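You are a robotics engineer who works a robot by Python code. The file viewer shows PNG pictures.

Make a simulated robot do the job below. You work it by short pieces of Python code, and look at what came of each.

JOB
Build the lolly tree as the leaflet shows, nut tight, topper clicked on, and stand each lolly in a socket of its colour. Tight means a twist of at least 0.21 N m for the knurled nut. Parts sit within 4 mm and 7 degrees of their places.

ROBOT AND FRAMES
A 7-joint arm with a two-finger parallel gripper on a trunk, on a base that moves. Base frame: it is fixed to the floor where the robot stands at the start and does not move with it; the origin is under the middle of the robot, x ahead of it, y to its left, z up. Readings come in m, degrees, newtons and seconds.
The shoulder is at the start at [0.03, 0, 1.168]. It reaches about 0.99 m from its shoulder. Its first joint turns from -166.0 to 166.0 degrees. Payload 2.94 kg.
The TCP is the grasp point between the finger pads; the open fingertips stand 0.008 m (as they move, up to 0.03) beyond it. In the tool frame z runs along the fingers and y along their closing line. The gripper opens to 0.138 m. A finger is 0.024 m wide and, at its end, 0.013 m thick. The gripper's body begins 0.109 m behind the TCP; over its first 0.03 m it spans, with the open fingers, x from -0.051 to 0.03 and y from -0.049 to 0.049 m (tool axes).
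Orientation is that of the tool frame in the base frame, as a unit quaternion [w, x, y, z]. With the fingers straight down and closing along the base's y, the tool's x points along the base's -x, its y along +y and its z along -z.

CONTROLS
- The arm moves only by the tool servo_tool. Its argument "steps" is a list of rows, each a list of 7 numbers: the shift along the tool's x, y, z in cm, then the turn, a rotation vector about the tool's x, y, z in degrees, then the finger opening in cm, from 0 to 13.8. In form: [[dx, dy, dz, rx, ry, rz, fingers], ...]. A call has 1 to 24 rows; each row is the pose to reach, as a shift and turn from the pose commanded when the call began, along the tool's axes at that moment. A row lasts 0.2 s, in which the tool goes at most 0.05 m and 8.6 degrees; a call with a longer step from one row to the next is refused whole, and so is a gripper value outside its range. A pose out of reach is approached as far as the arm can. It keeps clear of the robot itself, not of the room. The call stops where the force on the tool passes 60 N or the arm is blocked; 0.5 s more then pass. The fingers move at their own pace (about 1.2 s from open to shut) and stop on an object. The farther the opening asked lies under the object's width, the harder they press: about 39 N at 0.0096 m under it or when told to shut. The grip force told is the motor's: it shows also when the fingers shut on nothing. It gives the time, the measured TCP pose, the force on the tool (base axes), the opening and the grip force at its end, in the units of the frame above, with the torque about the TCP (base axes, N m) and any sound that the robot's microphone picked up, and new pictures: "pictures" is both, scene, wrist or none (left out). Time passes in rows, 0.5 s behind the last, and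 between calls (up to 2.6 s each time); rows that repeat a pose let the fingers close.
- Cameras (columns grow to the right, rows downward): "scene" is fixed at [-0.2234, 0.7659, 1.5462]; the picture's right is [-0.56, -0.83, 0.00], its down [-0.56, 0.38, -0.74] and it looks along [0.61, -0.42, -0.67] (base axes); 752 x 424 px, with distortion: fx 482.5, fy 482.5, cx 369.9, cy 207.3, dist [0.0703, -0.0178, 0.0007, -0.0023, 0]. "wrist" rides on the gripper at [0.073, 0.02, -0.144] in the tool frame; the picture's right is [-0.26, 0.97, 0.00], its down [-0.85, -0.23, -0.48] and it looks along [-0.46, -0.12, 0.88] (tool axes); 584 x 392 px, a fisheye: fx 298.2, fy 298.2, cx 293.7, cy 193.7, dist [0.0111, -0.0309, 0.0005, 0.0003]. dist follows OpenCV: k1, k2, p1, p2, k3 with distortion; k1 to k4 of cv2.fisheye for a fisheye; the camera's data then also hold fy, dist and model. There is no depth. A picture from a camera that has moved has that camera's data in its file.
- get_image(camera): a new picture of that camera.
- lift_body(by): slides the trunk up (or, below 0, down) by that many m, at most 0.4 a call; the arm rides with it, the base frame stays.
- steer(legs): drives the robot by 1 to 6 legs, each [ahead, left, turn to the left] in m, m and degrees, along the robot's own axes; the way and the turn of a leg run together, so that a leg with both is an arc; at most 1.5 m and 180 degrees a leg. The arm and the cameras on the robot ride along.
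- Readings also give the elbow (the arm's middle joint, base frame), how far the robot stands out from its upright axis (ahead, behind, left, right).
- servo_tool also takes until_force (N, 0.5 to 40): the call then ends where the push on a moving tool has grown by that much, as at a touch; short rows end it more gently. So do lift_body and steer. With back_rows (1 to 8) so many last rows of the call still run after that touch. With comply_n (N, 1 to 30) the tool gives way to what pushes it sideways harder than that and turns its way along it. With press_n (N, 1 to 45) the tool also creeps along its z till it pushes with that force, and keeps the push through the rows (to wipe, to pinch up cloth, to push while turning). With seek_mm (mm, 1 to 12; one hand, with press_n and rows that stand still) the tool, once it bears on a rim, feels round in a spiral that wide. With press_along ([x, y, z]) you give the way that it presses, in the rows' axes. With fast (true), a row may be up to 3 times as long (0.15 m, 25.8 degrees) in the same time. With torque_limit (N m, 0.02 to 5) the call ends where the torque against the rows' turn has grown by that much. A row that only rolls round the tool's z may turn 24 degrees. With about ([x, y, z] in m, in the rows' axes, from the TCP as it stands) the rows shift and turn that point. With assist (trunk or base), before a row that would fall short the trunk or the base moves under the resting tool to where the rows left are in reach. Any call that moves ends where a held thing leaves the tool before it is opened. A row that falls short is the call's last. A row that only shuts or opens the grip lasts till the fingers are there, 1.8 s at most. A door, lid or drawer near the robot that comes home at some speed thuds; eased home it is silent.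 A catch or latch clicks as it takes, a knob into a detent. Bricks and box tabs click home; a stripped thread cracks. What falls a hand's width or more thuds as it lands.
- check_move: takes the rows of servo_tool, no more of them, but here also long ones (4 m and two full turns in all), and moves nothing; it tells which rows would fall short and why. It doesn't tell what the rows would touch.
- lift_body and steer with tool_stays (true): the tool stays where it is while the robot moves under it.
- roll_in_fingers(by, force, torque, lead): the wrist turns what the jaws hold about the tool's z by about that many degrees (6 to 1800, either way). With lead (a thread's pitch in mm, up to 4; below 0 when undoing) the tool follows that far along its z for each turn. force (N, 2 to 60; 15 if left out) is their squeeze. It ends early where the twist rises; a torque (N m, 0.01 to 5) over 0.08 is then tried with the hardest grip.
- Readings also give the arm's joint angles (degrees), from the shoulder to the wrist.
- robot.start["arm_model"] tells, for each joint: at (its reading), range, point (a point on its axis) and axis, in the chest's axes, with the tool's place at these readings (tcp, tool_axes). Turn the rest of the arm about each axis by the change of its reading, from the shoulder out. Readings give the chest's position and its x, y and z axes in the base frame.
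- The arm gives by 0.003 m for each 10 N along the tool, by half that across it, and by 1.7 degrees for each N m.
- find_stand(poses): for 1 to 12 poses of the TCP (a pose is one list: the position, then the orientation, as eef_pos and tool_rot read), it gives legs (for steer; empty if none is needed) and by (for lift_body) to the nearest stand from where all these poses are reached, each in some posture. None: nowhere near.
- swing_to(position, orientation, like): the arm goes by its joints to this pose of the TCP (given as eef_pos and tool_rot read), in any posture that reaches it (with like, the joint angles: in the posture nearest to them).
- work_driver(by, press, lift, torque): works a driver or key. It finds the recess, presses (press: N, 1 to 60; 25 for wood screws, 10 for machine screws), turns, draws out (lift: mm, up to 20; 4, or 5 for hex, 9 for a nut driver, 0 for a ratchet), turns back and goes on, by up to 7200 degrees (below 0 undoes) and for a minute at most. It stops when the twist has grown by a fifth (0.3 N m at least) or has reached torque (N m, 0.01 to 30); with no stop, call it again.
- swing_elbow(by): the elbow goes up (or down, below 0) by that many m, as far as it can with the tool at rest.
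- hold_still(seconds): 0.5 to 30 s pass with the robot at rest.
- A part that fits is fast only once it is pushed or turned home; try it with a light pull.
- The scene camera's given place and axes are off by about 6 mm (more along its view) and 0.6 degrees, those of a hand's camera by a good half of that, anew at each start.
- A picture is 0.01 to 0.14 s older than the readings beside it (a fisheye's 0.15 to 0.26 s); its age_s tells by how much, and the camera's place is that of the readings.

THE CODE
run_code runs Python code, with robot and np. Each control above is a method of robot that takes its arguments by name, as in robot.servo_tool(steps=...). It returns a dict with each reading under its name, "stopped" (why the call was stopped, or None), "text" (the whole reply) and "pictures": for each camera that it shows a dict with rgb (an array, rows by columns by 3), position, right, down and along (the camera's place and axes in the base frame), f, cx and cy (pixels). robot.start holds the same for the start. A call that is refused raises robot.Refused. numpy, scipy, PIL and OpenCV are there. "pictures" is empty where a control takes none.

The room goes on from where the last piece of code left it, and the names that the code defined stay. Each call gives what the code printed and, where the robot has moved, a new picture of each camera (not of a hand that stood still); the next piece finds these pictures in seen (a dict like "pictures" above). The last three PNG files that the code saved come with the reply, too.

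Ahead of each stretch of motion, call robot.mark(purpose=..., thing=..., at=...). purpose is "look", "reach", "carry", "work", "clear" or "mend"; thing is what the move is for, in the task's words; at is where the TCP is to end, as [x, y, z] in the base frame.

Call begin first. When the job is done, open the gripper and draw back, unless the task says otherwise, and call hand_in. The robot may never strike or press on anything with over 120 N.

Request:
begin()

```text
The code runs in /workdir/runs/start0.
t: 0.0
eef_pos: [0.1738, 0.3074, 1.0696]
tool_rot: [0.0, 0.0, 1.0, 0.0]
ft_force: [0.2, -0.1, 0.4]
torque: [-0.01, 0.02, -0.01]
finger_gap: 0.1379
grasp_force: 0.0
joint angles: [-34.7, 1.5, 30.6, 126.4, -0.9, 52.3, 65.8]
elbow: [0.0519, 0.0389, 1.5297]
trunk travel left (down, up): [-0.389, 0.065]
robot x, y, heading: [-0.0022, -0.0017, 0.1]
stands out: [0.283, 0.283, 0.401, 0.283]
chest position: [-0.0003, -0.0012, 1.1682]
chest axes: [[1.0, 0.0, 0.0], [0.0, 1.0, 0.0], [0.0, 0.0, 1.0]]
at 0 s; pictures: scene, wrist
```

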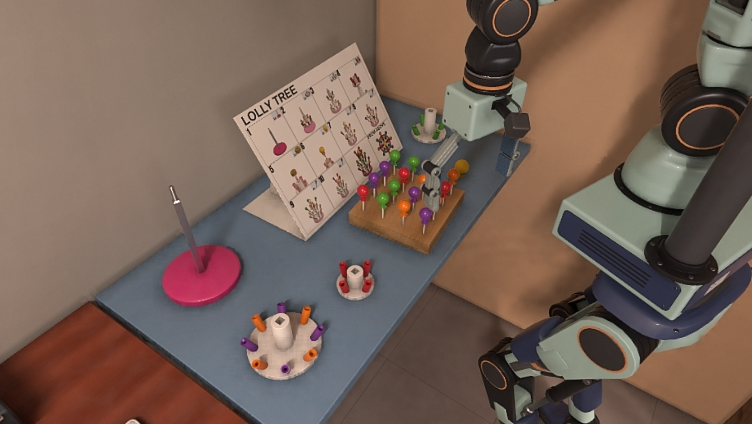

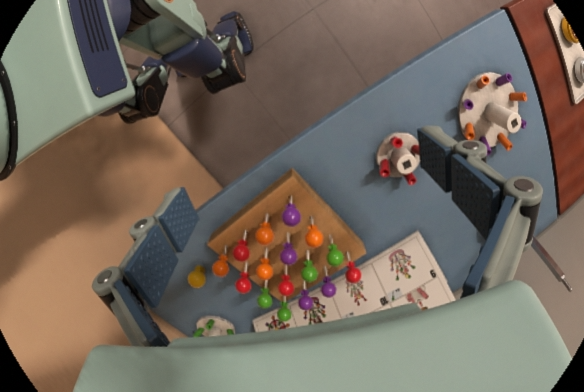

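```python
import cv2, os
from PIL import Image
print(os.getcwd())
print({k:(v if k!='pictures' else None) for k,v in robot.start.items()})
P=robot.start['pictures']
for c in P:
    print(c,{k:v for k,v in P[c].items() if k!='rgb'})
def crop(img,x0,y0,x1,y1,s,name):
    im=Image.fromarray(img[y0:y1,x0:x1]).resize(((x1-x0)*s,(y1-y0)*s),Image.LANCZOS); im.save(name)
crop(P['scene']['rgb'],225,35,415,245,6,'a.png')
crop(P['scene']['rgb'],330,90,500,310,5,'b.png')
crop(P['scene']['rgb'],140,170,400,424,4,'c.png')
```

```text
/workdir/runs/start0
{'stopped': None, 'text': 't: 0.0\neef_pos: [0.1738, 0.3074, 1.0696]\ntool_rot: [0.0, 0.0, 1.0, 0.0]\nft_force: [0.2, -0.1, 0.4]\ntorque: [-0.01, 0.02, -0.01]\nfinger_gap: 0.1379\ngrasp_force: 0.0\njoint angles: [-34.7, 1.5, 30.6, 126.4, -0.9, 52.3, 65.8]\nelbow: [0.0519, 0.0389, 1.5297]\ntrunk travel left (down, up): [-0.389, 0.065]\nrobot x, y, heading: [-0.0022, -0.0017, 0.1]\nstands out: [0.283, 0.283, 0.401, 0.283]\nchest position: [-0.0003, -0.0012, 1.1682]\nchest axes: [[1.0, 0.0, 0.0], [0.0, 1.0, 0.0], [0.0, 0.0, 1.0]]', 't': 0.0, 'eef_pos': [0.1738, 0.3074, 1.0696], 'tool_rot': [0.0, 0.0, 1.0, 0.0], 'ft_force': [0.2, -0.1, 0.4], 'torque': [-0.01, 0.02, -0.01], 'finger_gap': 0.1379, 'grasp_force': 0.0, 'joint angles': [-34.7, 1.5, 30.6, 126.4, -0.9, 52.3, 65.8], 'elbow': [0.0519, 0.0389, 1.5297], 'trunk travel left (down, up)': [-0.389, 0.065], 'robot x, y, heading': [-0.0022, -0.0017, 0.1], 'stands out': [0.283, 0.283, 0.401, 0.283], 'chest position': [-0.0003, -0.0012, 1.1682], 'chest axes': [[1.0, 0.0, 0.0], [0.0, 1.0, 0.0], [0.0, 0.0, 1.0]], 'pictures': None, 'arm_model': {'at': [-34.71, 1.48, 30.58, 126.41, -0.95, 52.32, 65.85], 'range': [[-164.0, 164.0], [-84.0, 118.0], [-147.0, 147.0], [2.0, 147.0], [-164.0, 164.0], [-115.0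, 115.0], [-172.0, 172.0]], 'point': [[0.03, 0.0, -0.14], [0.03, 0.0, 0.0], [0.0323, 0.0016, 0.108], [0.0519, 0.0364, 0.3591], [0.0972, 0.1361, 0.3177], [0.1743, 0.308, 0.1723], [0.1743, 0.308, 0.1023]], 'axis': [[0.0, 0.0, -1.0], [-0.5694, 0.8221, 0.0], [0.0212, 0.0147, 0.9997], [-0.9082, 0.4182, 0.0131], [0.3237, 0.7222, -0.6112], [-0.9125, 0.4091, 0.0], [0.0, 0.0001, -1.0]], 'slides': [False, False, False, False, False, False, False], 'tcp': [0.1743, 0.308, -0.0997], 'tool_axes': [[-1.0, -0.0001, 0.0], [-0.0001, 1.0, 0.0001], [0.0, 0.0001, -1.0]]}}
scene {'position': array([-0.2234,  0.7659,  1.5462]), 'right': array([-0.5612, -0.8277,  0.    ]), 'down': array([-0.5555,  0.3766, -0.7414]), 'along': array([ 0.6136, -0.416 , -0.6711]), 'f': 482.5, 'cx': 369.9, 'cy': 207.3, 'fy': 482.5, 'dist': array([ 0.0703, -0.0178,  0.0007, -0.0023,  0.    ]), 'model': 'radial', 'age_s': 0.036}
wrist {'position': array([0.1024, 0.3273, 1.214 ]), 'right': array([2.617e-01, 9.651e-01, 7.000e-04]), 'down': array([ 0.8487, -0.2305,  0.476 ]), 'along': array([ 0.4596, -0.1239, -0.8794]), 'f': 298.2, 'cx': 293.7, 'cy': 193.7, 'fy': 298.2, 'dist': array([ 0.0111, -0.0309,  0.0005,  0.0003]), 'model': 'fisheye', 'age_s': 0.223}
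at 0 s; pictures: a.png, b.png, c.png
```

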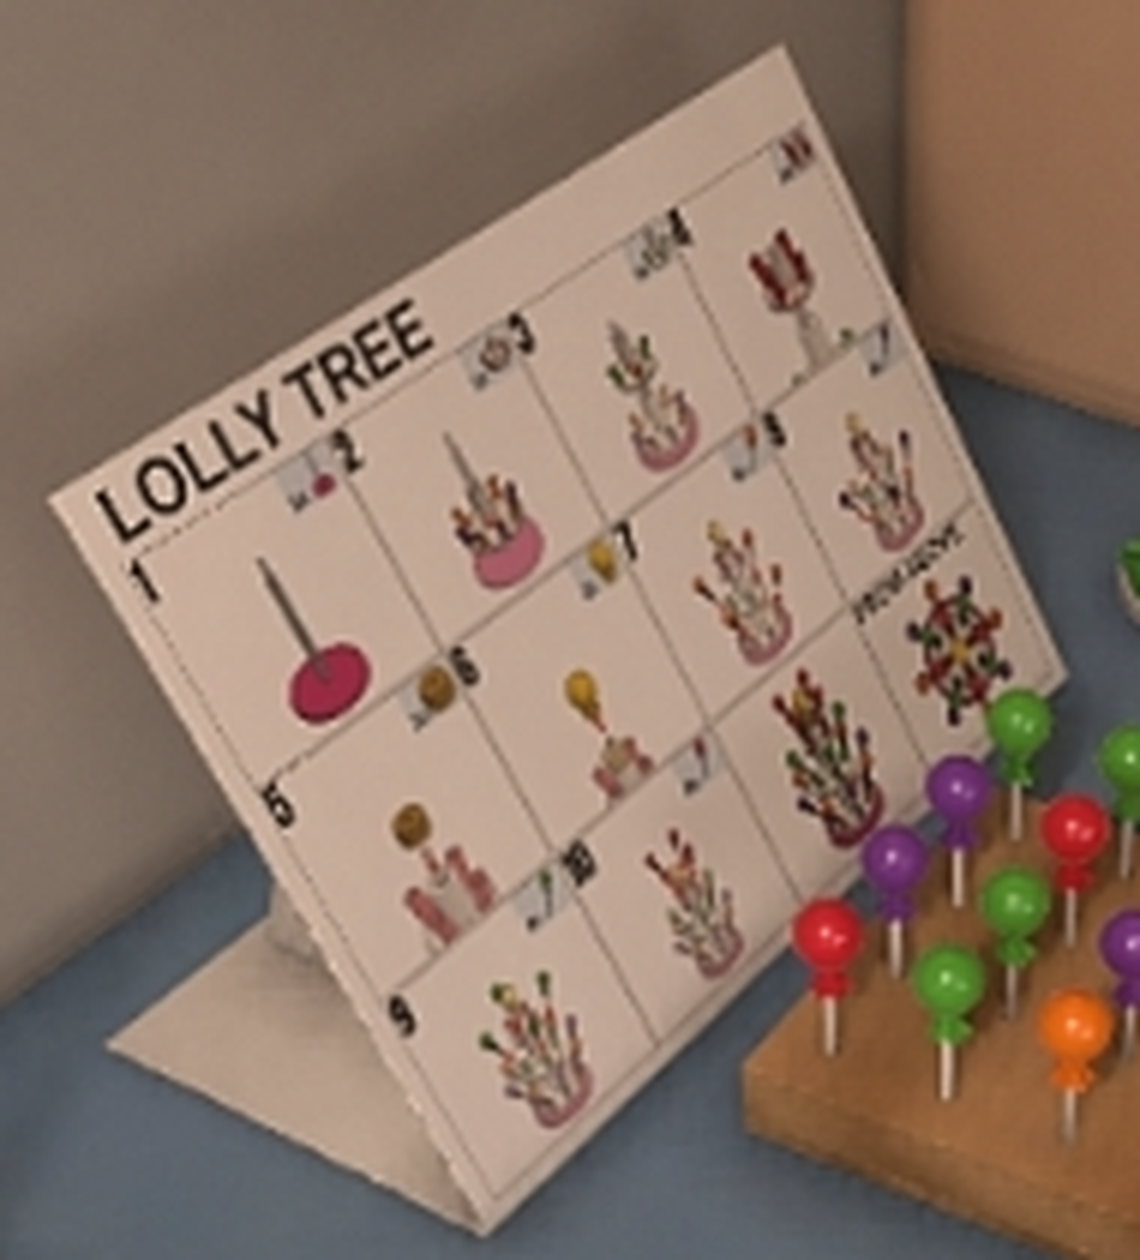

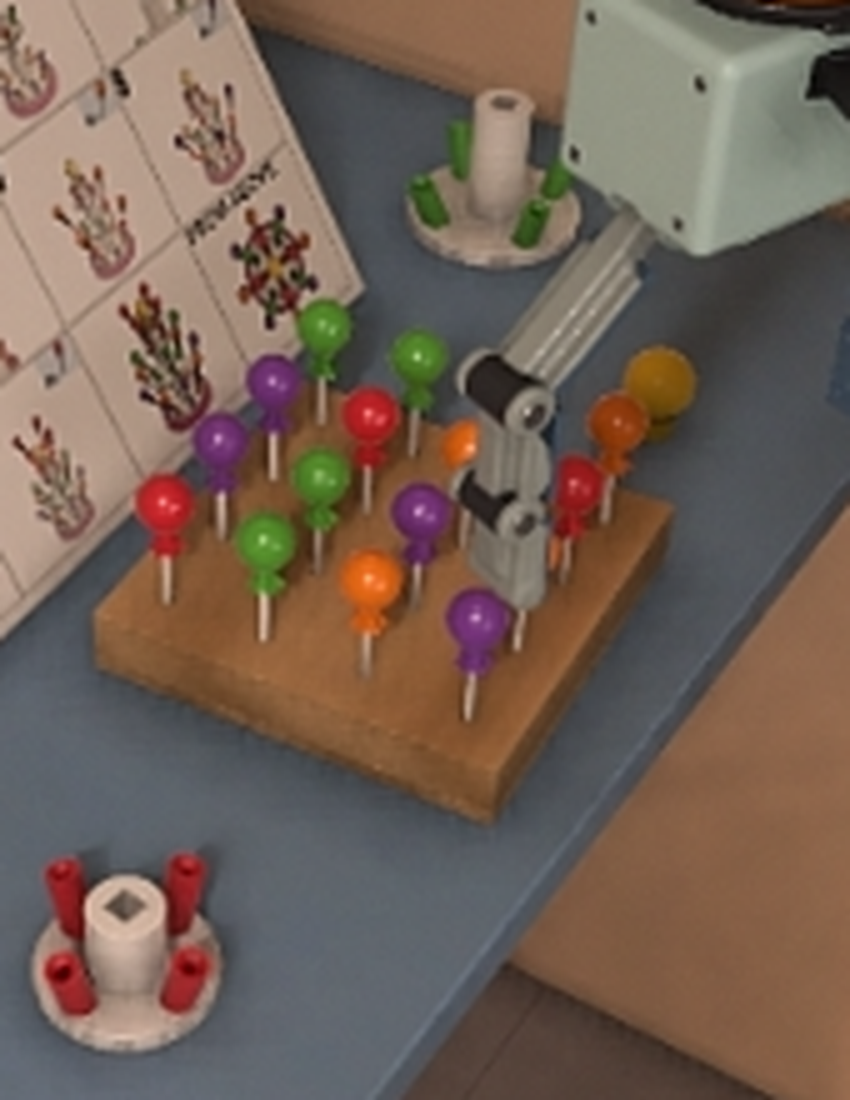

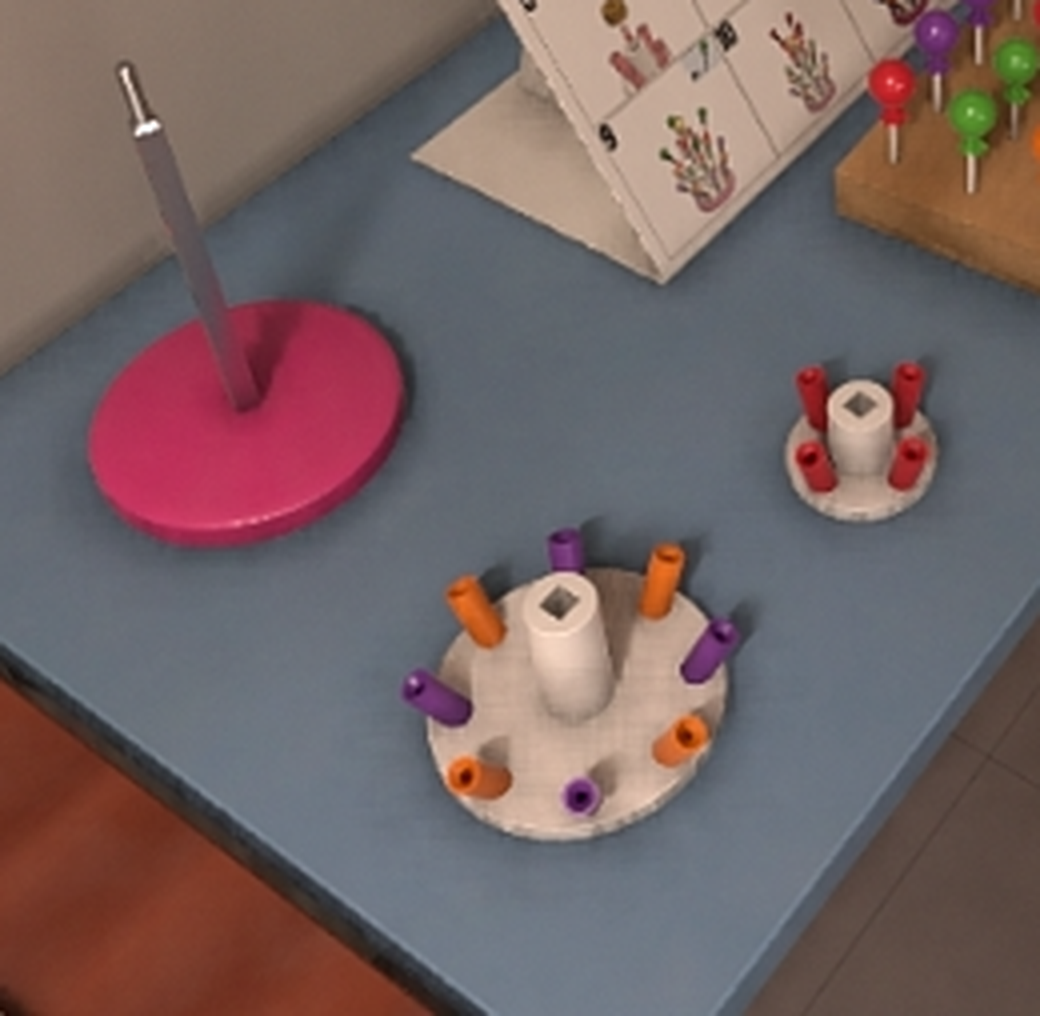

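```python
def avg(cam,n=6):
    ps=[robot.get_image(camera=cam) for i in range(n)]
    ps=[p['pictures'][cam] for p in ps]
    q=dict(ps[-1]); q['rgb']=np.mean([p['rgb'].astype(float) for p in ps],0).round().astype(np.uint8); return q
S0=avg('scene',8); W0=avg('wrist',6)
crop(S0['rgb'],395,80,545,215,7,'a.png')
crop(W0['rgb'],150,150,470,350,4,'b.png')
crop(W0['rgb'],360,0,584,310,4,'c.png')
print(robot.get_image(camera='scene').keys())
```

```text
dict_keys(['stopped', 'text', 'taken', 'pictures'])
at 0 s; pictures: a.png, b.png, c.png
```

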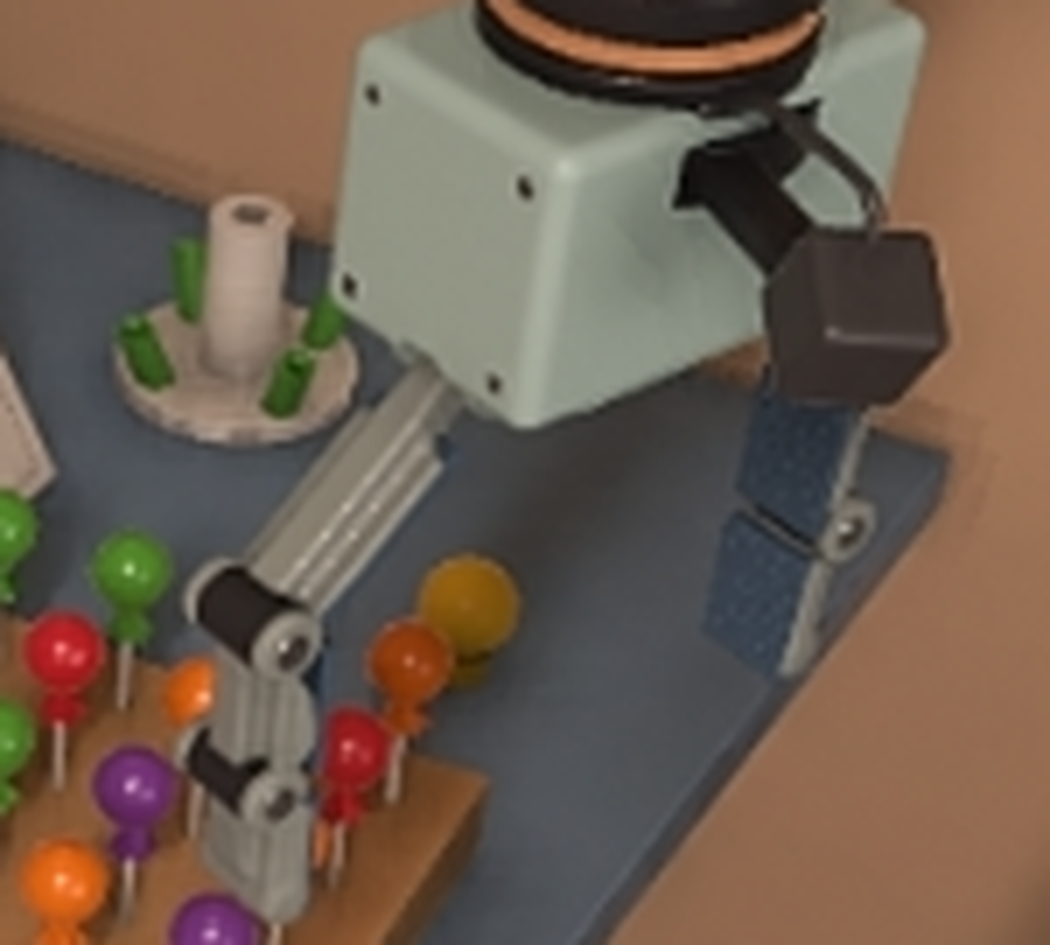

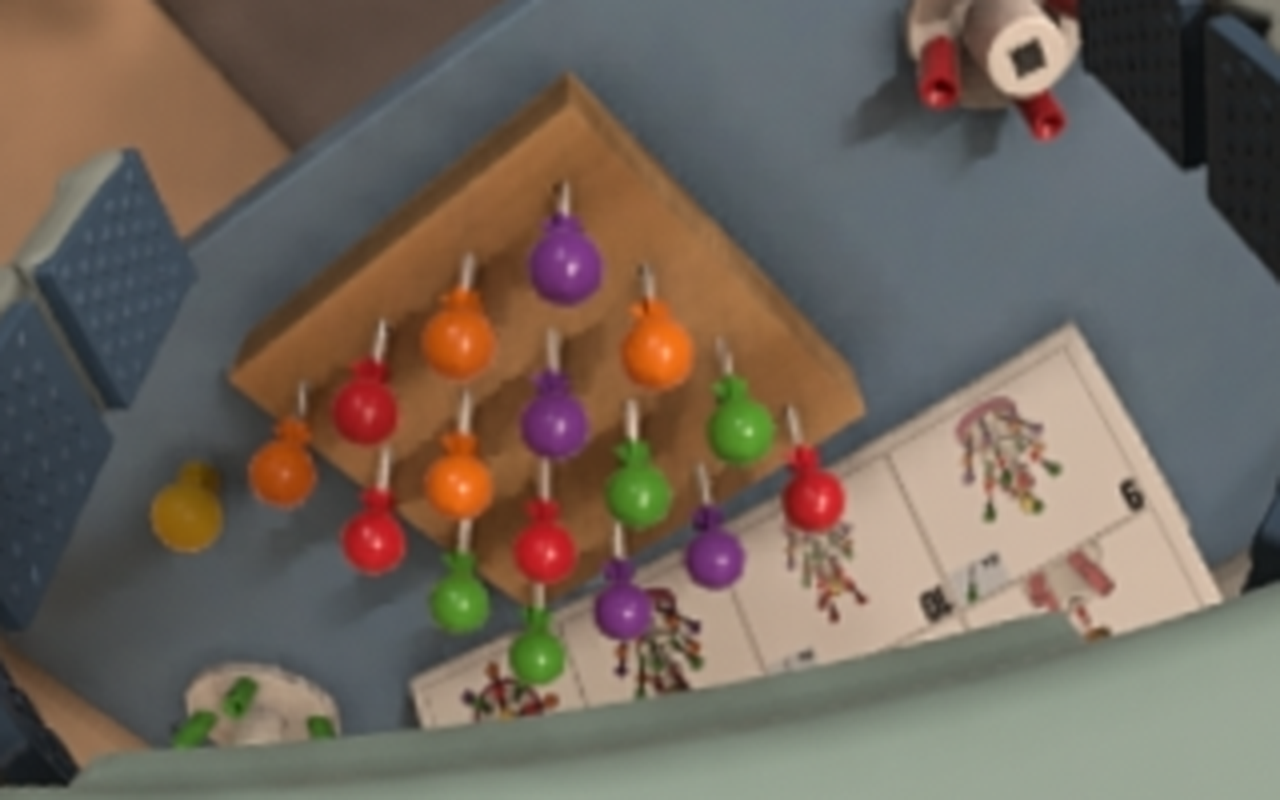

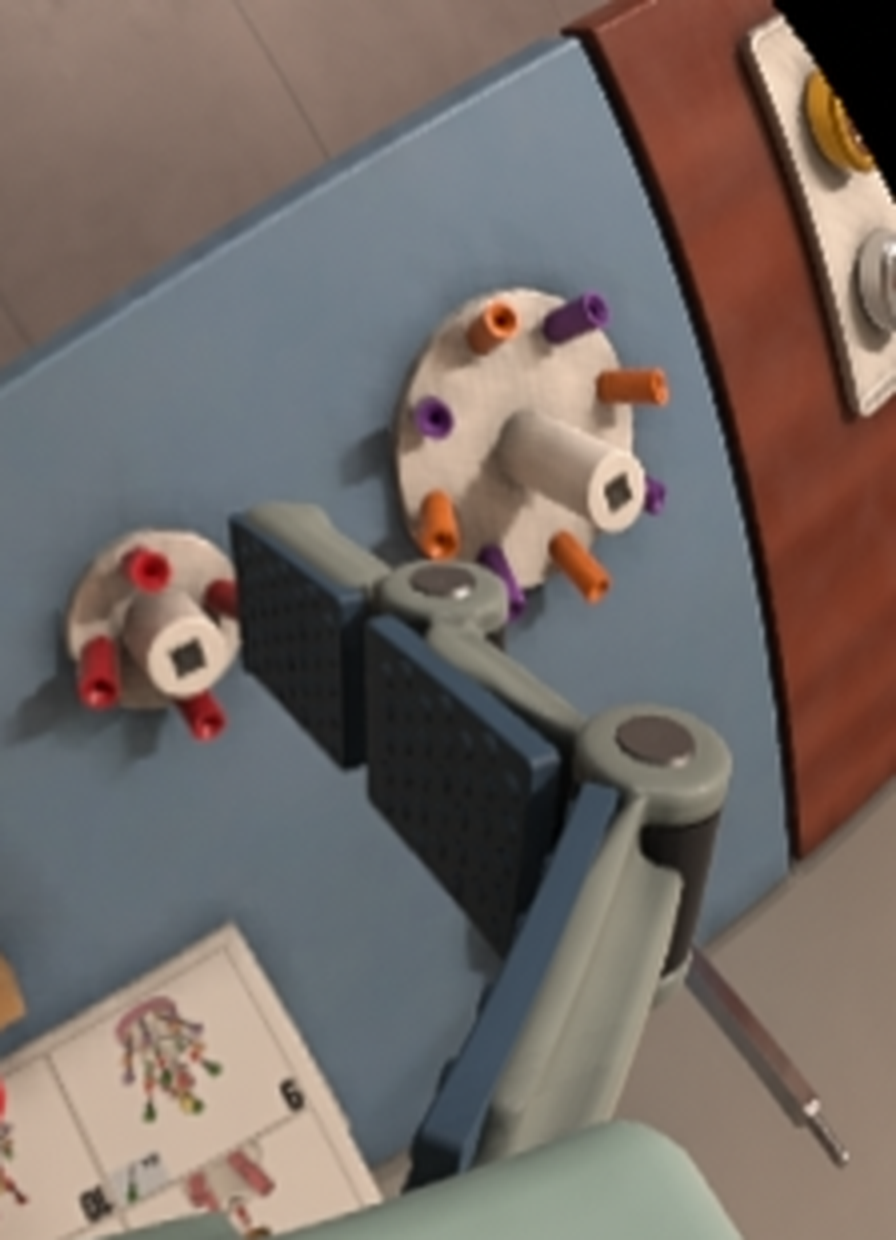

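```python
from scipy.spatial.transform import Rotation as Rot
from scipy.optimize import least_squares
np.set_printoptions(precision=4,suppress=True,linewidth=160)
def camR(p):
    R=np.array([p['right'],p['down'],p['along']],float)
    u,s,vt=np.linalg.svd(R); return u@vt
def K(p): return np.array([[p['f'],0,p['cx']],[0,p['fy'],p['cy']],[0,0,1.]])
def proj(p,X):
    X=np.atleast_2d(np.array(X,float)); Y=(X-p['position'])@camR(p).T
    if p['model']=='fisheye':
        r=np.hypot(Y[:,0],Y[:,1]); th=np.arctan2(r,Y[:,2]); k=p['dist']
        td=th*(1+k[0]*th**2+k[1]*th**4+k[2]*th**6+k[3]*th**8)
        s=td/np.maximum(r,1e-12)
        return np.c_[p['f']*s*Y[:,0]+p['cx'],p['fy']*s*Y[:,1]+p['cy']]
    x=Y[:,0]/Y[:,2]; y=Y[:,1]/Y[:,2]; r2=x*x+y*y; k1,k2,p1,p2,k3=p['dist']
    c=1+k1*r2+k2*r2**2+k3*r2**3
    xd=x*c+2*p1*x*y+p2*(r2+2*x*x); yd=y*c+p1*(r2+2*y*y)+2*p2*x*y
    return np.c_[p['f']*xd+p['cx'],p['fy']*yd+p['cy']]
def ray(p,uv):
    uv=np.array(uv,float).reshape(-1,1,2)
    if p['model']=='fisheye':
        n=cv2.fisheye.undistortPoints(uv,K(p),np.array(p['dist'],float)).reshape(-1,2)
    else:
        n=cv2.undistortPoints(uv,K(p),np.array(p['dist'],float)).reshape(-1,2)
    d=np.c_[n,np.ones(len(n))]@camR(p); d/=np.linalg.norm(d,axis=1)[:,None]
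    return d if len(d)>1 else d[0]
def onz(p,uv,z):
    d=ray(p,uv); return p['position']+d*((z-p['position'][2])/d[...,2])[...,None]
def tri(obs):
    A=np.zeros((3,3));b=np.zeros(3)
    for p,uv in obs:
        d=ray(p,uv);M=np.eye(3)-np.outer(d,d);A+=M;b+=M@p['position']
    X=np.linalg.solve(A,b)
    return X,[np.round(proj(p,X)[0]-uv,1) for p,uv in obs]
sb=lambda x,y:(330+(x+.5)/5-.5,90+(y+.5)/5-.5)
sc=lambda x,y:(140+(x+.5)/4-.5,170+(y+.5)/4-.5)
sa=lambda x,y:(225+(x+.5)/6-.5,35+(y+.5)/6-.5)
wb=lambda x,y:(150+(x+.5)/4-.5,150+(y+.5)/4-.5)
wc=lambda x,y:(360+(x+.5)/4-.5,(y+.5)/4-.5)
pairs={'big hub':(sc(559,601),wc(618,490)),'red hub':(sc(860,403),wc(187,657)),'post tip':(sc(125,66),wc(845,1160)),'post sh':(sc(148,128),wc(812,1108)),
'purple0':(sb(477,618),wb(566,267)),'red03':(sb(165,502),wb(814,499)),'green33':(sb(324,325),wb(537,656)),'orange30':(sb(617,422),wb(282,474)),'topper':(sb(660,382),wb(186,516)),
'block c':(sb(497,768),wb(570,110)),'leaf bl':(sa(485,1237),wb(1073,322)),'leaf br':(sa(1070,677),wb(410,683)),'block c2':(sb(673,510),wb(229,381)),'block c3':(sb(94,618),wb(866,410)),
'tabcorner':((96,297),wc(793,868))}
for k,(a,b) in pairs.items(): print(k,*tri([(S0,a),(W0,b)]))
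```

```text
big hub [0.2569 0.6235 0.8595] [array([-0., -0.]), array([-0., -0.])]
red hub [0.3008 0.4462 0.8257] [array([0.1, 0.1]), array([0. , 0.1])]
post tip [0.49   0.6869 1.0212] [array([-0.1, -0.6]), array([-0. , -0.6])]
post sh [0.4871 0.6871 0.9893] [array([-0.2, -0.9]), array([-0.1, -0.9])]
purple0 [0.3117 0.2672 0.8757] [array([-0., -0.]), array([-0. , -0.1])]
red03 [0.444  0.3323 0.8758] [array([0. , 0.1]), array([0. , 0.2])]
green33 [0.5094 0.1991 0.8753] [array([0.1, 0.3]), array([0. , 0.5])]
orange30 [0.3772 0.1338 0.8755] [array([0. , 0.1]), array([0. , 0.1])]
topper [0.4392 0.0422 0.8194] [array([0.1, 0.2]), array([0.1, 0.3])]
block c [0.2807 0.2766 0.82  ] [array([-0.2, -0.1]), array([-0.2, -0.2])]
leaf bl [0.4618 0.4713 0.7854] [array([-0.1, -0.2]), array([-0.1, -0.2])]
leaf br [0.6139 0.0908 0.7935] [array([-0., -0.]), array([ 0. , -0.1])]
block c2 [0.3715 0.0951 0.8103] [array([-0.3, -0.2]), array([-0.3, -0.4])]
block c3 [0.4558 0.3636 0.816 ] [array([-0.1, -0.3]), array([-0.1, -0.4])]
tabcorner [0.5513 0.8694 0.7903] [array([-0.3, -0.6]), array([-0.1, -0.5])]
at 0 s; pictures: none, as the robot has not moved
```

```python
def ortho(p,z,x0,x1,y0,y1,res,name=None,grid=0.1):
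    xs=np.arange(x1,x0,-res); ys=np.arange(y1,y0,-res)
    X,Y=np.meshgrid(xs,ys,indexing='ij')
    uv=proj(p,np.c_[X.ravel(),Y.ravel(),np.full(X.size,z)]).astype(np.float32)
    im=cv2.remap(p['rgb'],uv[:,0].reshape(X.shape),uv[:,1].reshape(X.shape),cv2.INTER_CUBIC)
    if grid:
        for x in np.arange(np.ceil(x0/grid)*grid,x1,grid):
            r=int(round((x1-x)/res)); im[min(r,im.shape[0]-1),::3]=255; cv2.putText(im,'%.3f'%x,(2,r-2),0,.4,(255,255,0),1)
        for y in np.arange(np.ceil(y0/grid)*grid,y1,grid):
            c=int(round((y1-y)/res)); im[::3,min(c,im.shape[1]-1)]=255; cv2.putText(im,'%.3f'%y,(c+2,12),0,.4,(255,255,0),1)
    if name: Image.fromarray(im).save(name)
    return im
ortho(S0,0.785,-0.1,0.95,-0.3,1.05,0.0012,'a.png');ortho(W0,0.785,-0.1,0.95,-0.3,1.05,0.0012,'b.png')
im=S0['rgb'].astype(float); Image.fromarray(np.clip(im*1.4,0,255).astype(np.uint8)).resize((1504,848),Image.LANCZOS).save('c.png')
```

```text
at 0 s; pictures: a.png, b.png, c.png
```

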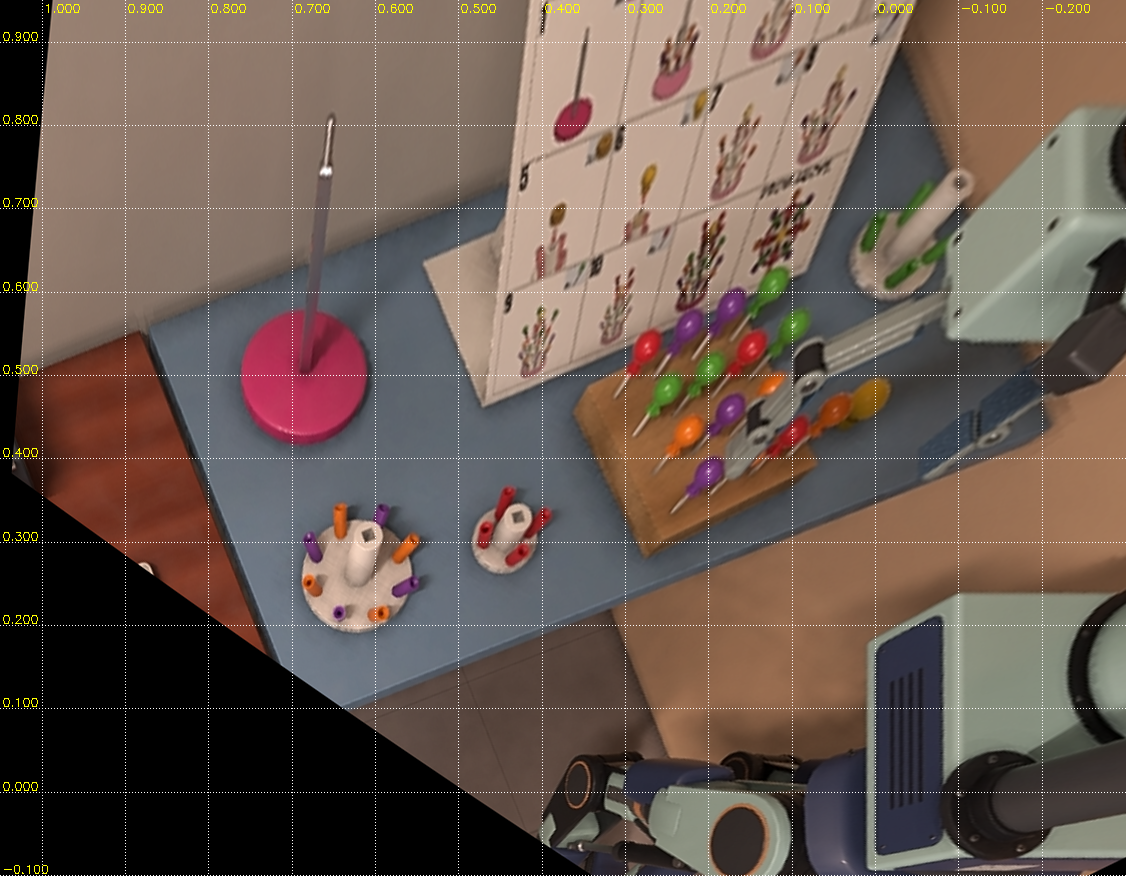

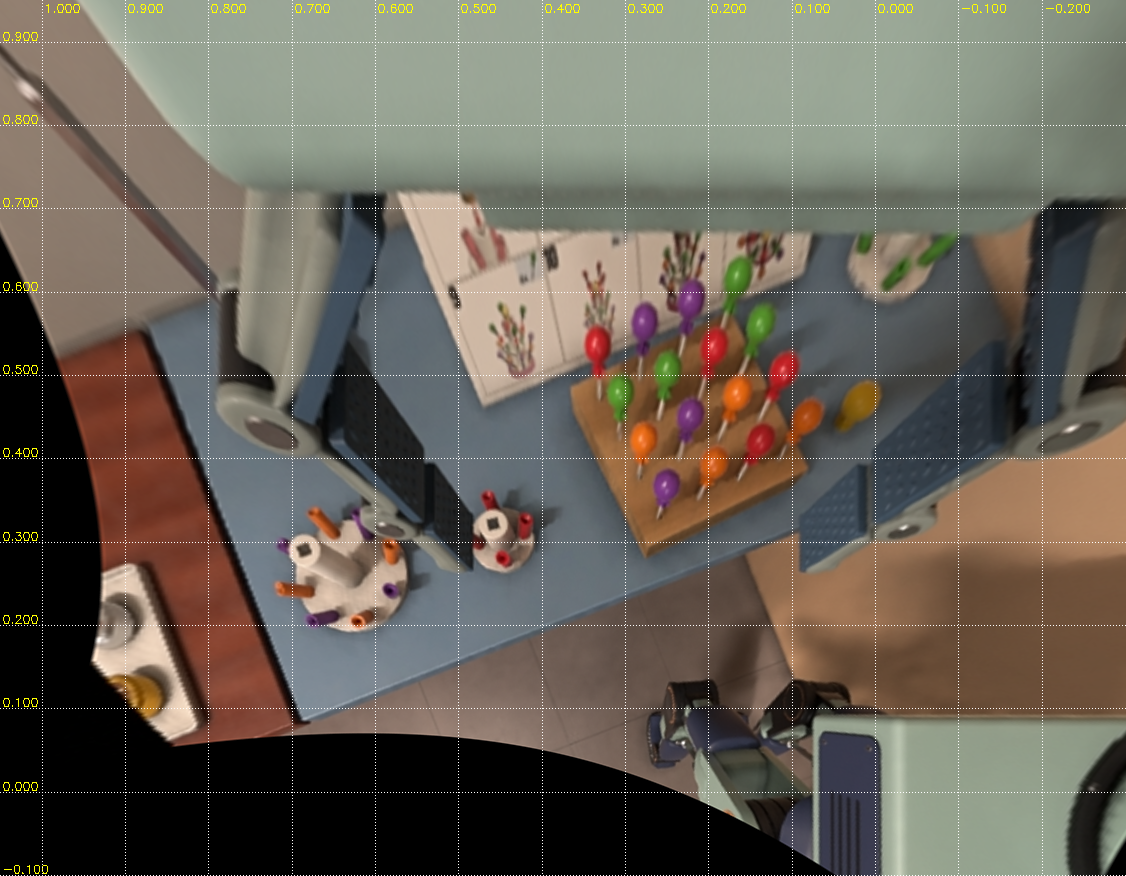

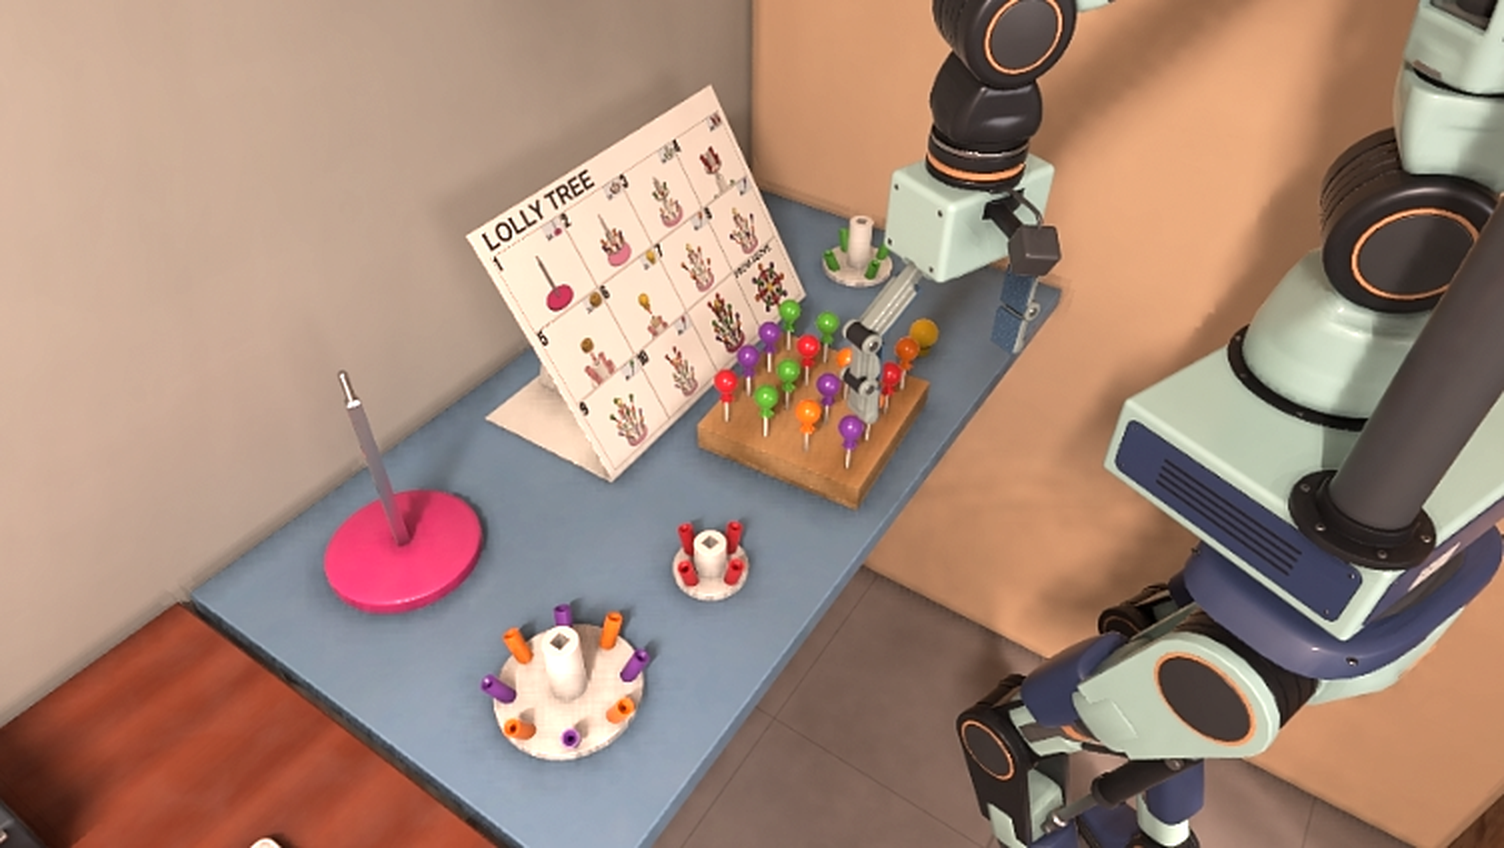

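```python
def bright(img,g=1.4): return np.clip(img.astype(float)*g,0,255).astype(np.uint8)
def gcrop(img,x0,y0,x1,y1,s,name,step=10,g=1.3,pts=None,lines=None):
    im=np.array(Image.fromarray(bright(img[y0:y1,x0:x1],g)).resize(((x1-x0)*s,(y1-y0)*s),Image.BICUBIC))
    if step:
        for x in range((x0+step-1)//step*step,x1,step):
            c=int((x-x0+.5)*s); cv2.line(im,(c,0),(c,6),(255,255,0),1); cv2.putText(im,str(x),(c-12,18),0,.38,(255,255,0),1)
        for y in range((y0+step-1)//step*step,y1,step):
            r=int((y-y0+.5)*s); cv2.line(im,(0,r),(6,r),(255,255,0),1); cv2.putText(im,str(y),(8,r+4),0,.38,(255,255,0),1)
    T=lambda q:((np.array(q)-[x0,y0]+.5)*s-.5)
    if pts is not None:
        for q in np.atleast_2d(pts):
            c=T(q); cv2.drawMarker(im,(int(round(c[0])),int(round(c[1]))),(0,255,255),cv2.MARKER_CROSS,7,1)
    if lines is not None:
        for L in lines:
            cv2.polylines(im,[np.round(T(L)*16).astype(np.int32)],False,(0,255,255),1,cv2.LINE_AA,4)
    if name: Image.fromarray(im).save(name)
    return im
gcrop(S0['rgb'],460,140,752,424,4,'a.png',20,1.6)
gcrop(W0['rgb'],0,0,280,200,4,'b.png',20,1.6)
gcrop(S0['rgb'],410,0,560,225,5,'c.png',20,1.4)
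```

```text
at 0 s; pictures: a.png, b.png, c.png
```

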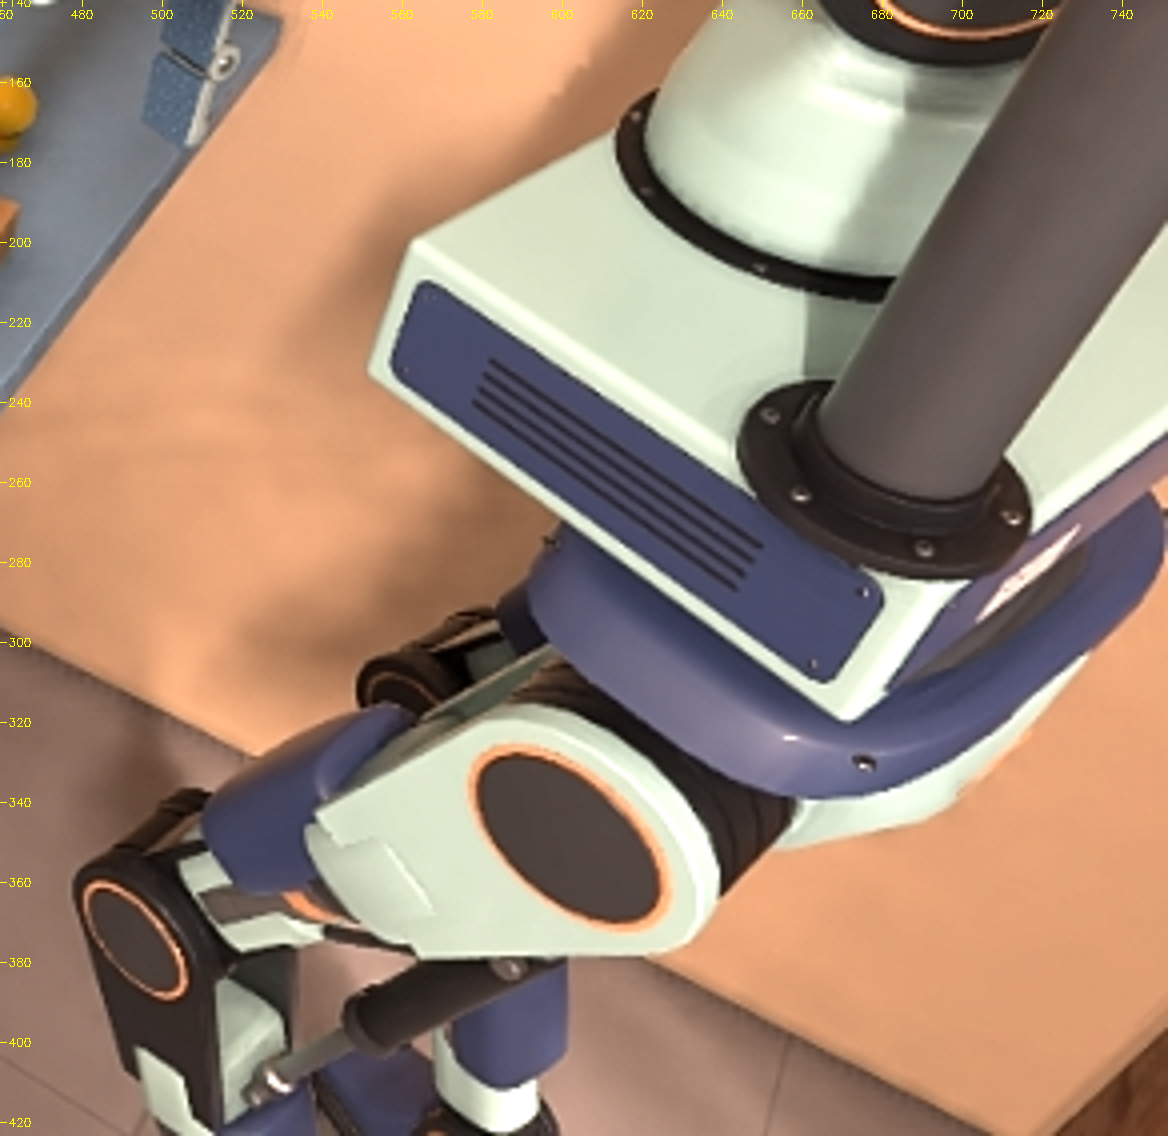

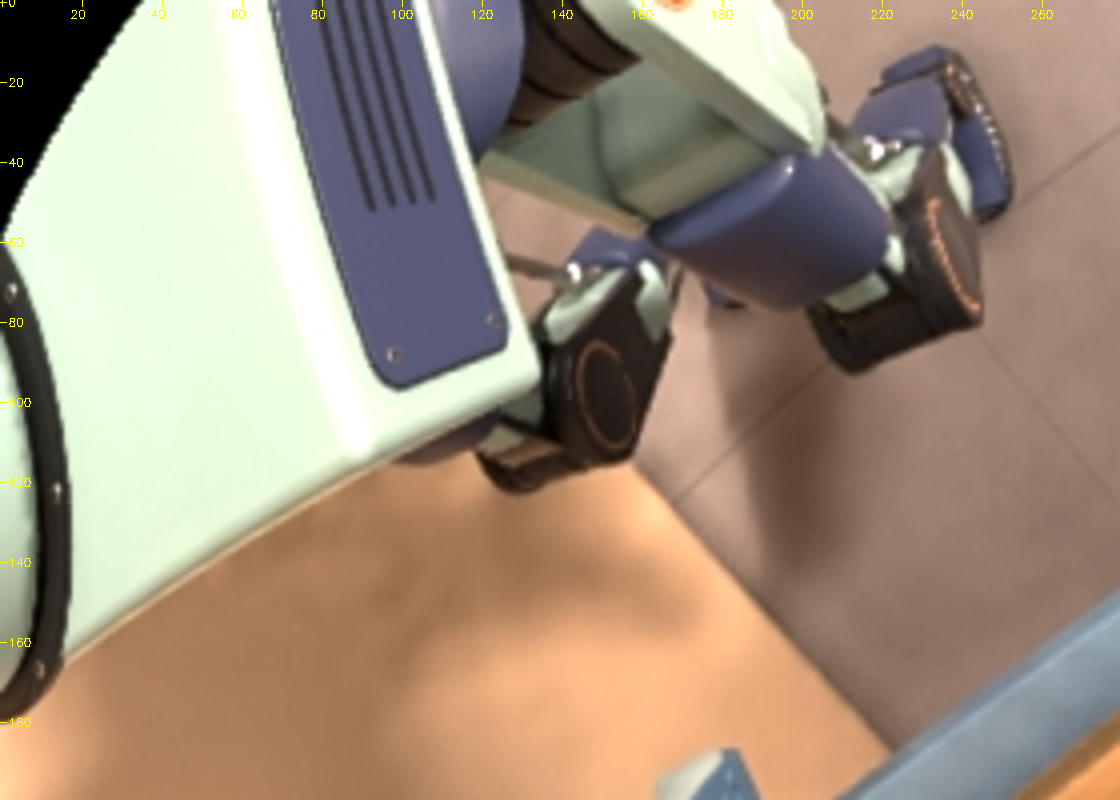

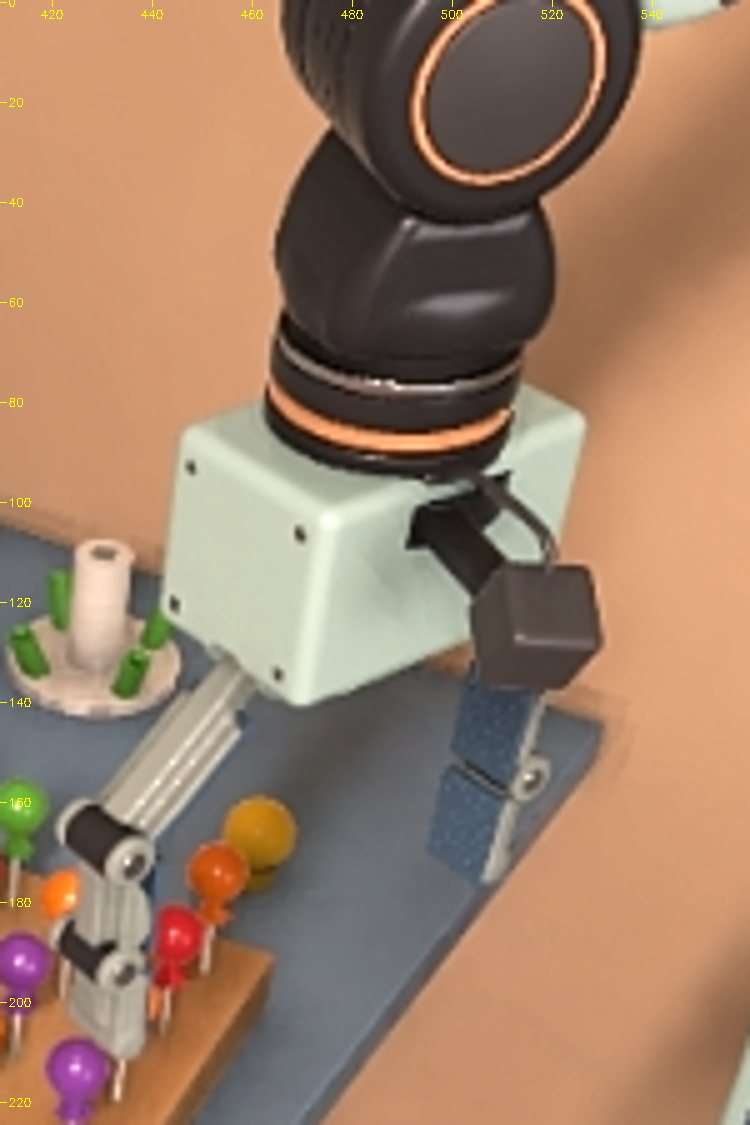

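```python
A=lambda x,y:(460+(x+.5)/4-.5,140+(y+.5)/4-.5); B=lambda x,y:((x+.5)/4-.5,(y+.5)/4-.5); C=lambda x,y:(410+(x+.5)/5-.5,(y+.5)/5-.5)
for k,(a,b) in {'chest top':(A(415,243),B(358,450)),'chest bot':(A(370,372),B(540,380)),'screw':(A(430,296),B(394,355)),'knee':(A(135,938),B(955,257))}.items(): print(k,*tri([(S0,a),(W0,b)]))
print('mast',onz(S0,A(885,470),1.03),'rear corner',onz(S0,A(848,720),0.94))
def Rq(q): return Rot.from_quat([q[1],q[2],q[3],q[0]]).as_matrix()
def qR(R):
    q=Rot.from_matrix(R).as_quat(); return [q[3],q[0],q[1],q[2]]
p0=np.array(robot.start['eef_pos']); R0=Rq(robot.start['tool_rot'])
def onplane(p,uv,n,c):
    d=ray(p,uv); n=np.array(n,float); return p['position']+d*((c-p['position']@n)/(d@n))
for nm,uv in {'top -x+y':C(328,515),'bot -x+y':C(297,703),'top -x-y':C(586,418)}.items():
    print(nm,R0.T@(onplane(S0,uv,[1,0,0],p0[0]-0.030)-p0))
for nm,uv in {'top +x+y':C(183,432),'bot +x+y':C(163,615)}.items():
    print(nm,R0.T@(onplane(S0,uv,[0,1,0],p0[1]+0.049)-p0))
for nm,uv in {'knuckle':C(129,860),'knuckle2':C(121,970),'tip':C(125,1055),'knuckle2 -y':C(529,777),'tip -y':C(485,882)}.items():
    print(nm,R0.T@(onplane(S0,uv,[1,0,0],p0[0]-0.013)-p0))
print('cam',R0.T@(onplane(S0,C(537,625),[0,1,0],p0[1]+0.02)-p0))
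# table edges
for uv in [(530,146),(460,240),(320,422),(96,297),(236,424),(377,96)]: print(uv,onz(S0,uv,0.785))
```

```text
chest top [0.0934 0.1678 1.021 ] [array([ 0.5, -0.3]), array([ 0.9, -0.1])]
chest bot [0.0949 0.1659 0.9431] [array([-0.3,  0.1]), array([-0.6, -0.1])]
screw [0.0781 0.1718 1.0047] [array([ 0.1, -0. ]), array([ 0.1, -0. ])]
knee [0.107  0.1846 0.4639] [array([-0.4, -0.1]), array([-0.3, -0.2])]
mast [-0.0824  0.1427  1.03  ] rear corner [-0.1191  0.1617  0.94  ]
top -x+y [ 0.03    0.0519 -0.1698]
bot -x+y [ 0.03    0.0516 -0.1141]
top -x-y [ 0.03   -0.0396 -0.1683]
top +x+y [-0.0273  0.049  -0.1662]
bot +x+y [-0.0266  0.049  -0.1107]
knuckle [ 0.013   0.0892 -0.0673]
knuckle2 [ 0.013   0.0873 -0.0267]
tip [0.013  0.0816 0.0093]
knuckle2 -y [ 0.013  -0.0778 -0.027 ]
tip -y [ 0.013  -0.0688  0.0109]
cam [ 0.0744  0.02   -0.1498]
(530, 146) [ 0.4339 -0.205   0.785 ]
(460, 240) [0.2742 0.1908 0.785 ]
(320, 422) [0.1029 0.6383 0.785 ]
(96, 297) [0.5548 0.87   0.785 ]
(236, 424) [0.1745 0.7466 0.785 ]
(377, 96) [ 0.8912 -0.017   0.785 ]
at 0 s; pictures: none, as the robot has not moved
```

```python
th=np.radians(21.4); U=np.array([np.cos(th),np.sin(th),0]); V=np.array([-np.sin(th),np.cos(th),0]); Z=np.array([0,0,1.])
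goal=0.04*U+0.315*V; print(goal)
VIEWS=[]
def keep(name,p,r):
    q=dict(p); q['name']=name; q['tcp']=np.array(r['eef_pos']); q['R']=Rq(r['tool_rot']); q['gap']=r['finger_gap']; VIEWS.append(q); return q
keep('S0',S0,robot.start); keep('W0',W0,robot.start)
robot.mark(purpose='reach',thing='large tier',at=[0.25,0.615,0.86])
r=robot.steer(legs=[[round(goal[0],3),round(goal[1],3),0]])
print(r['text'])
S1=keep('S1',avg('scene',6),r); W1=keep('W1',avg('wrist',4),r)
print({k:v for k,v in S1.items() if k!='rgb'}); print({k:v for k,v in W1.items() if k!='rgb'})
gcrop(S1['rgb'],380,80,550,230,6,'a.png',20,1.5)
gcrop(W1['rgb'],0,0,584,392,2,'b.png',40,1.3)
```

```text
[-0.0777  0.3079  0.    ]
t: 3.4
eef_pos: [0.0939, 0.6173, 1.0679]
tool_rot: [0.0, -0.001, 1.0, 0.0]
ft_force: [-0.1, -0.6, -1.1]
torque: [0.03, 0.04, 0.03]
finger_gap: 0.1379
grasp_force: 0.0
joint angles: [-34.7, 1.5, 30.6, 126.4, -1.0, 52.3, 65.9]
elbow: [-0.0271, 0.3456, 1.5286]
trunk travel left (down, up): [-0.389, 0.065]
robot x, y, heading: [-0.0809, 0.3077, 0.3]
stands out: [0.283, 0.283, 0.401, 0.283]
chest position: [-0.0792, 0.3078, 1.1692]
chest axes: [[1.0, 0.0031, -0.0001], [-0.0031, 1.0, 0.0003], [0.0001, -0.0003, 1.0]]
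{'position': array([-0.2234,  0.7659,  1.5462]), 'right': array([-0.5612, -0.8277,  0.    ]), 'down': array([-0.5555,  0.3766, -0.7414]), 'along': array([ 0.6136, -0.416 , -0.6711]), 'f': 482.5, 'cx': 369.9, 'cy': 207.3, 'fy': 482.5, 'dist': array([ 0.0703, -0.0178,  0.0007, -0.0023,  0.    ]), 'model': 'radial', 'age_s': 0.037, 'name': 'S1', 'tcp': array([0.0939, 0.6173, 1.0679]), 'R': array([[-1.   , -0.002,  0.   ],
       [-0.002,  1.   ,  0.   ],
       [-0.   ,  0.   , -1.   ]]), 'gap': 0.1379}
{'position': array([0.0207, 0.6363, 1.2132]), 'right': array([ 0.2577,  0.9663, -0.0003]), 'down': array([ 0.8498, -0.2265,  0.476 ]), 'along': array([ 0.46  , -0.123 , -0.8794]), 'f': 298.2, 'cx': 293.7, 'cy': 193.7, 'fy': 298.2, 'dist': array([ 0.0111, -0.0309,  0.0005,  0.0003]), 'model': 'fisheye', 'age_s': 0.225, 'name': 'W1', 'tcp': array([0.0939, 0.6173, 1.0679]), 'R': array([[-1.   , -0.002,  0.   ],
       [-0.002,  1.   ,  0.   ],
       [-0.   ,  0.   , -1.   ]]), 'gap': 0.1379}
at 3 s; pictures: scene, wrist, a.png, b.png
```

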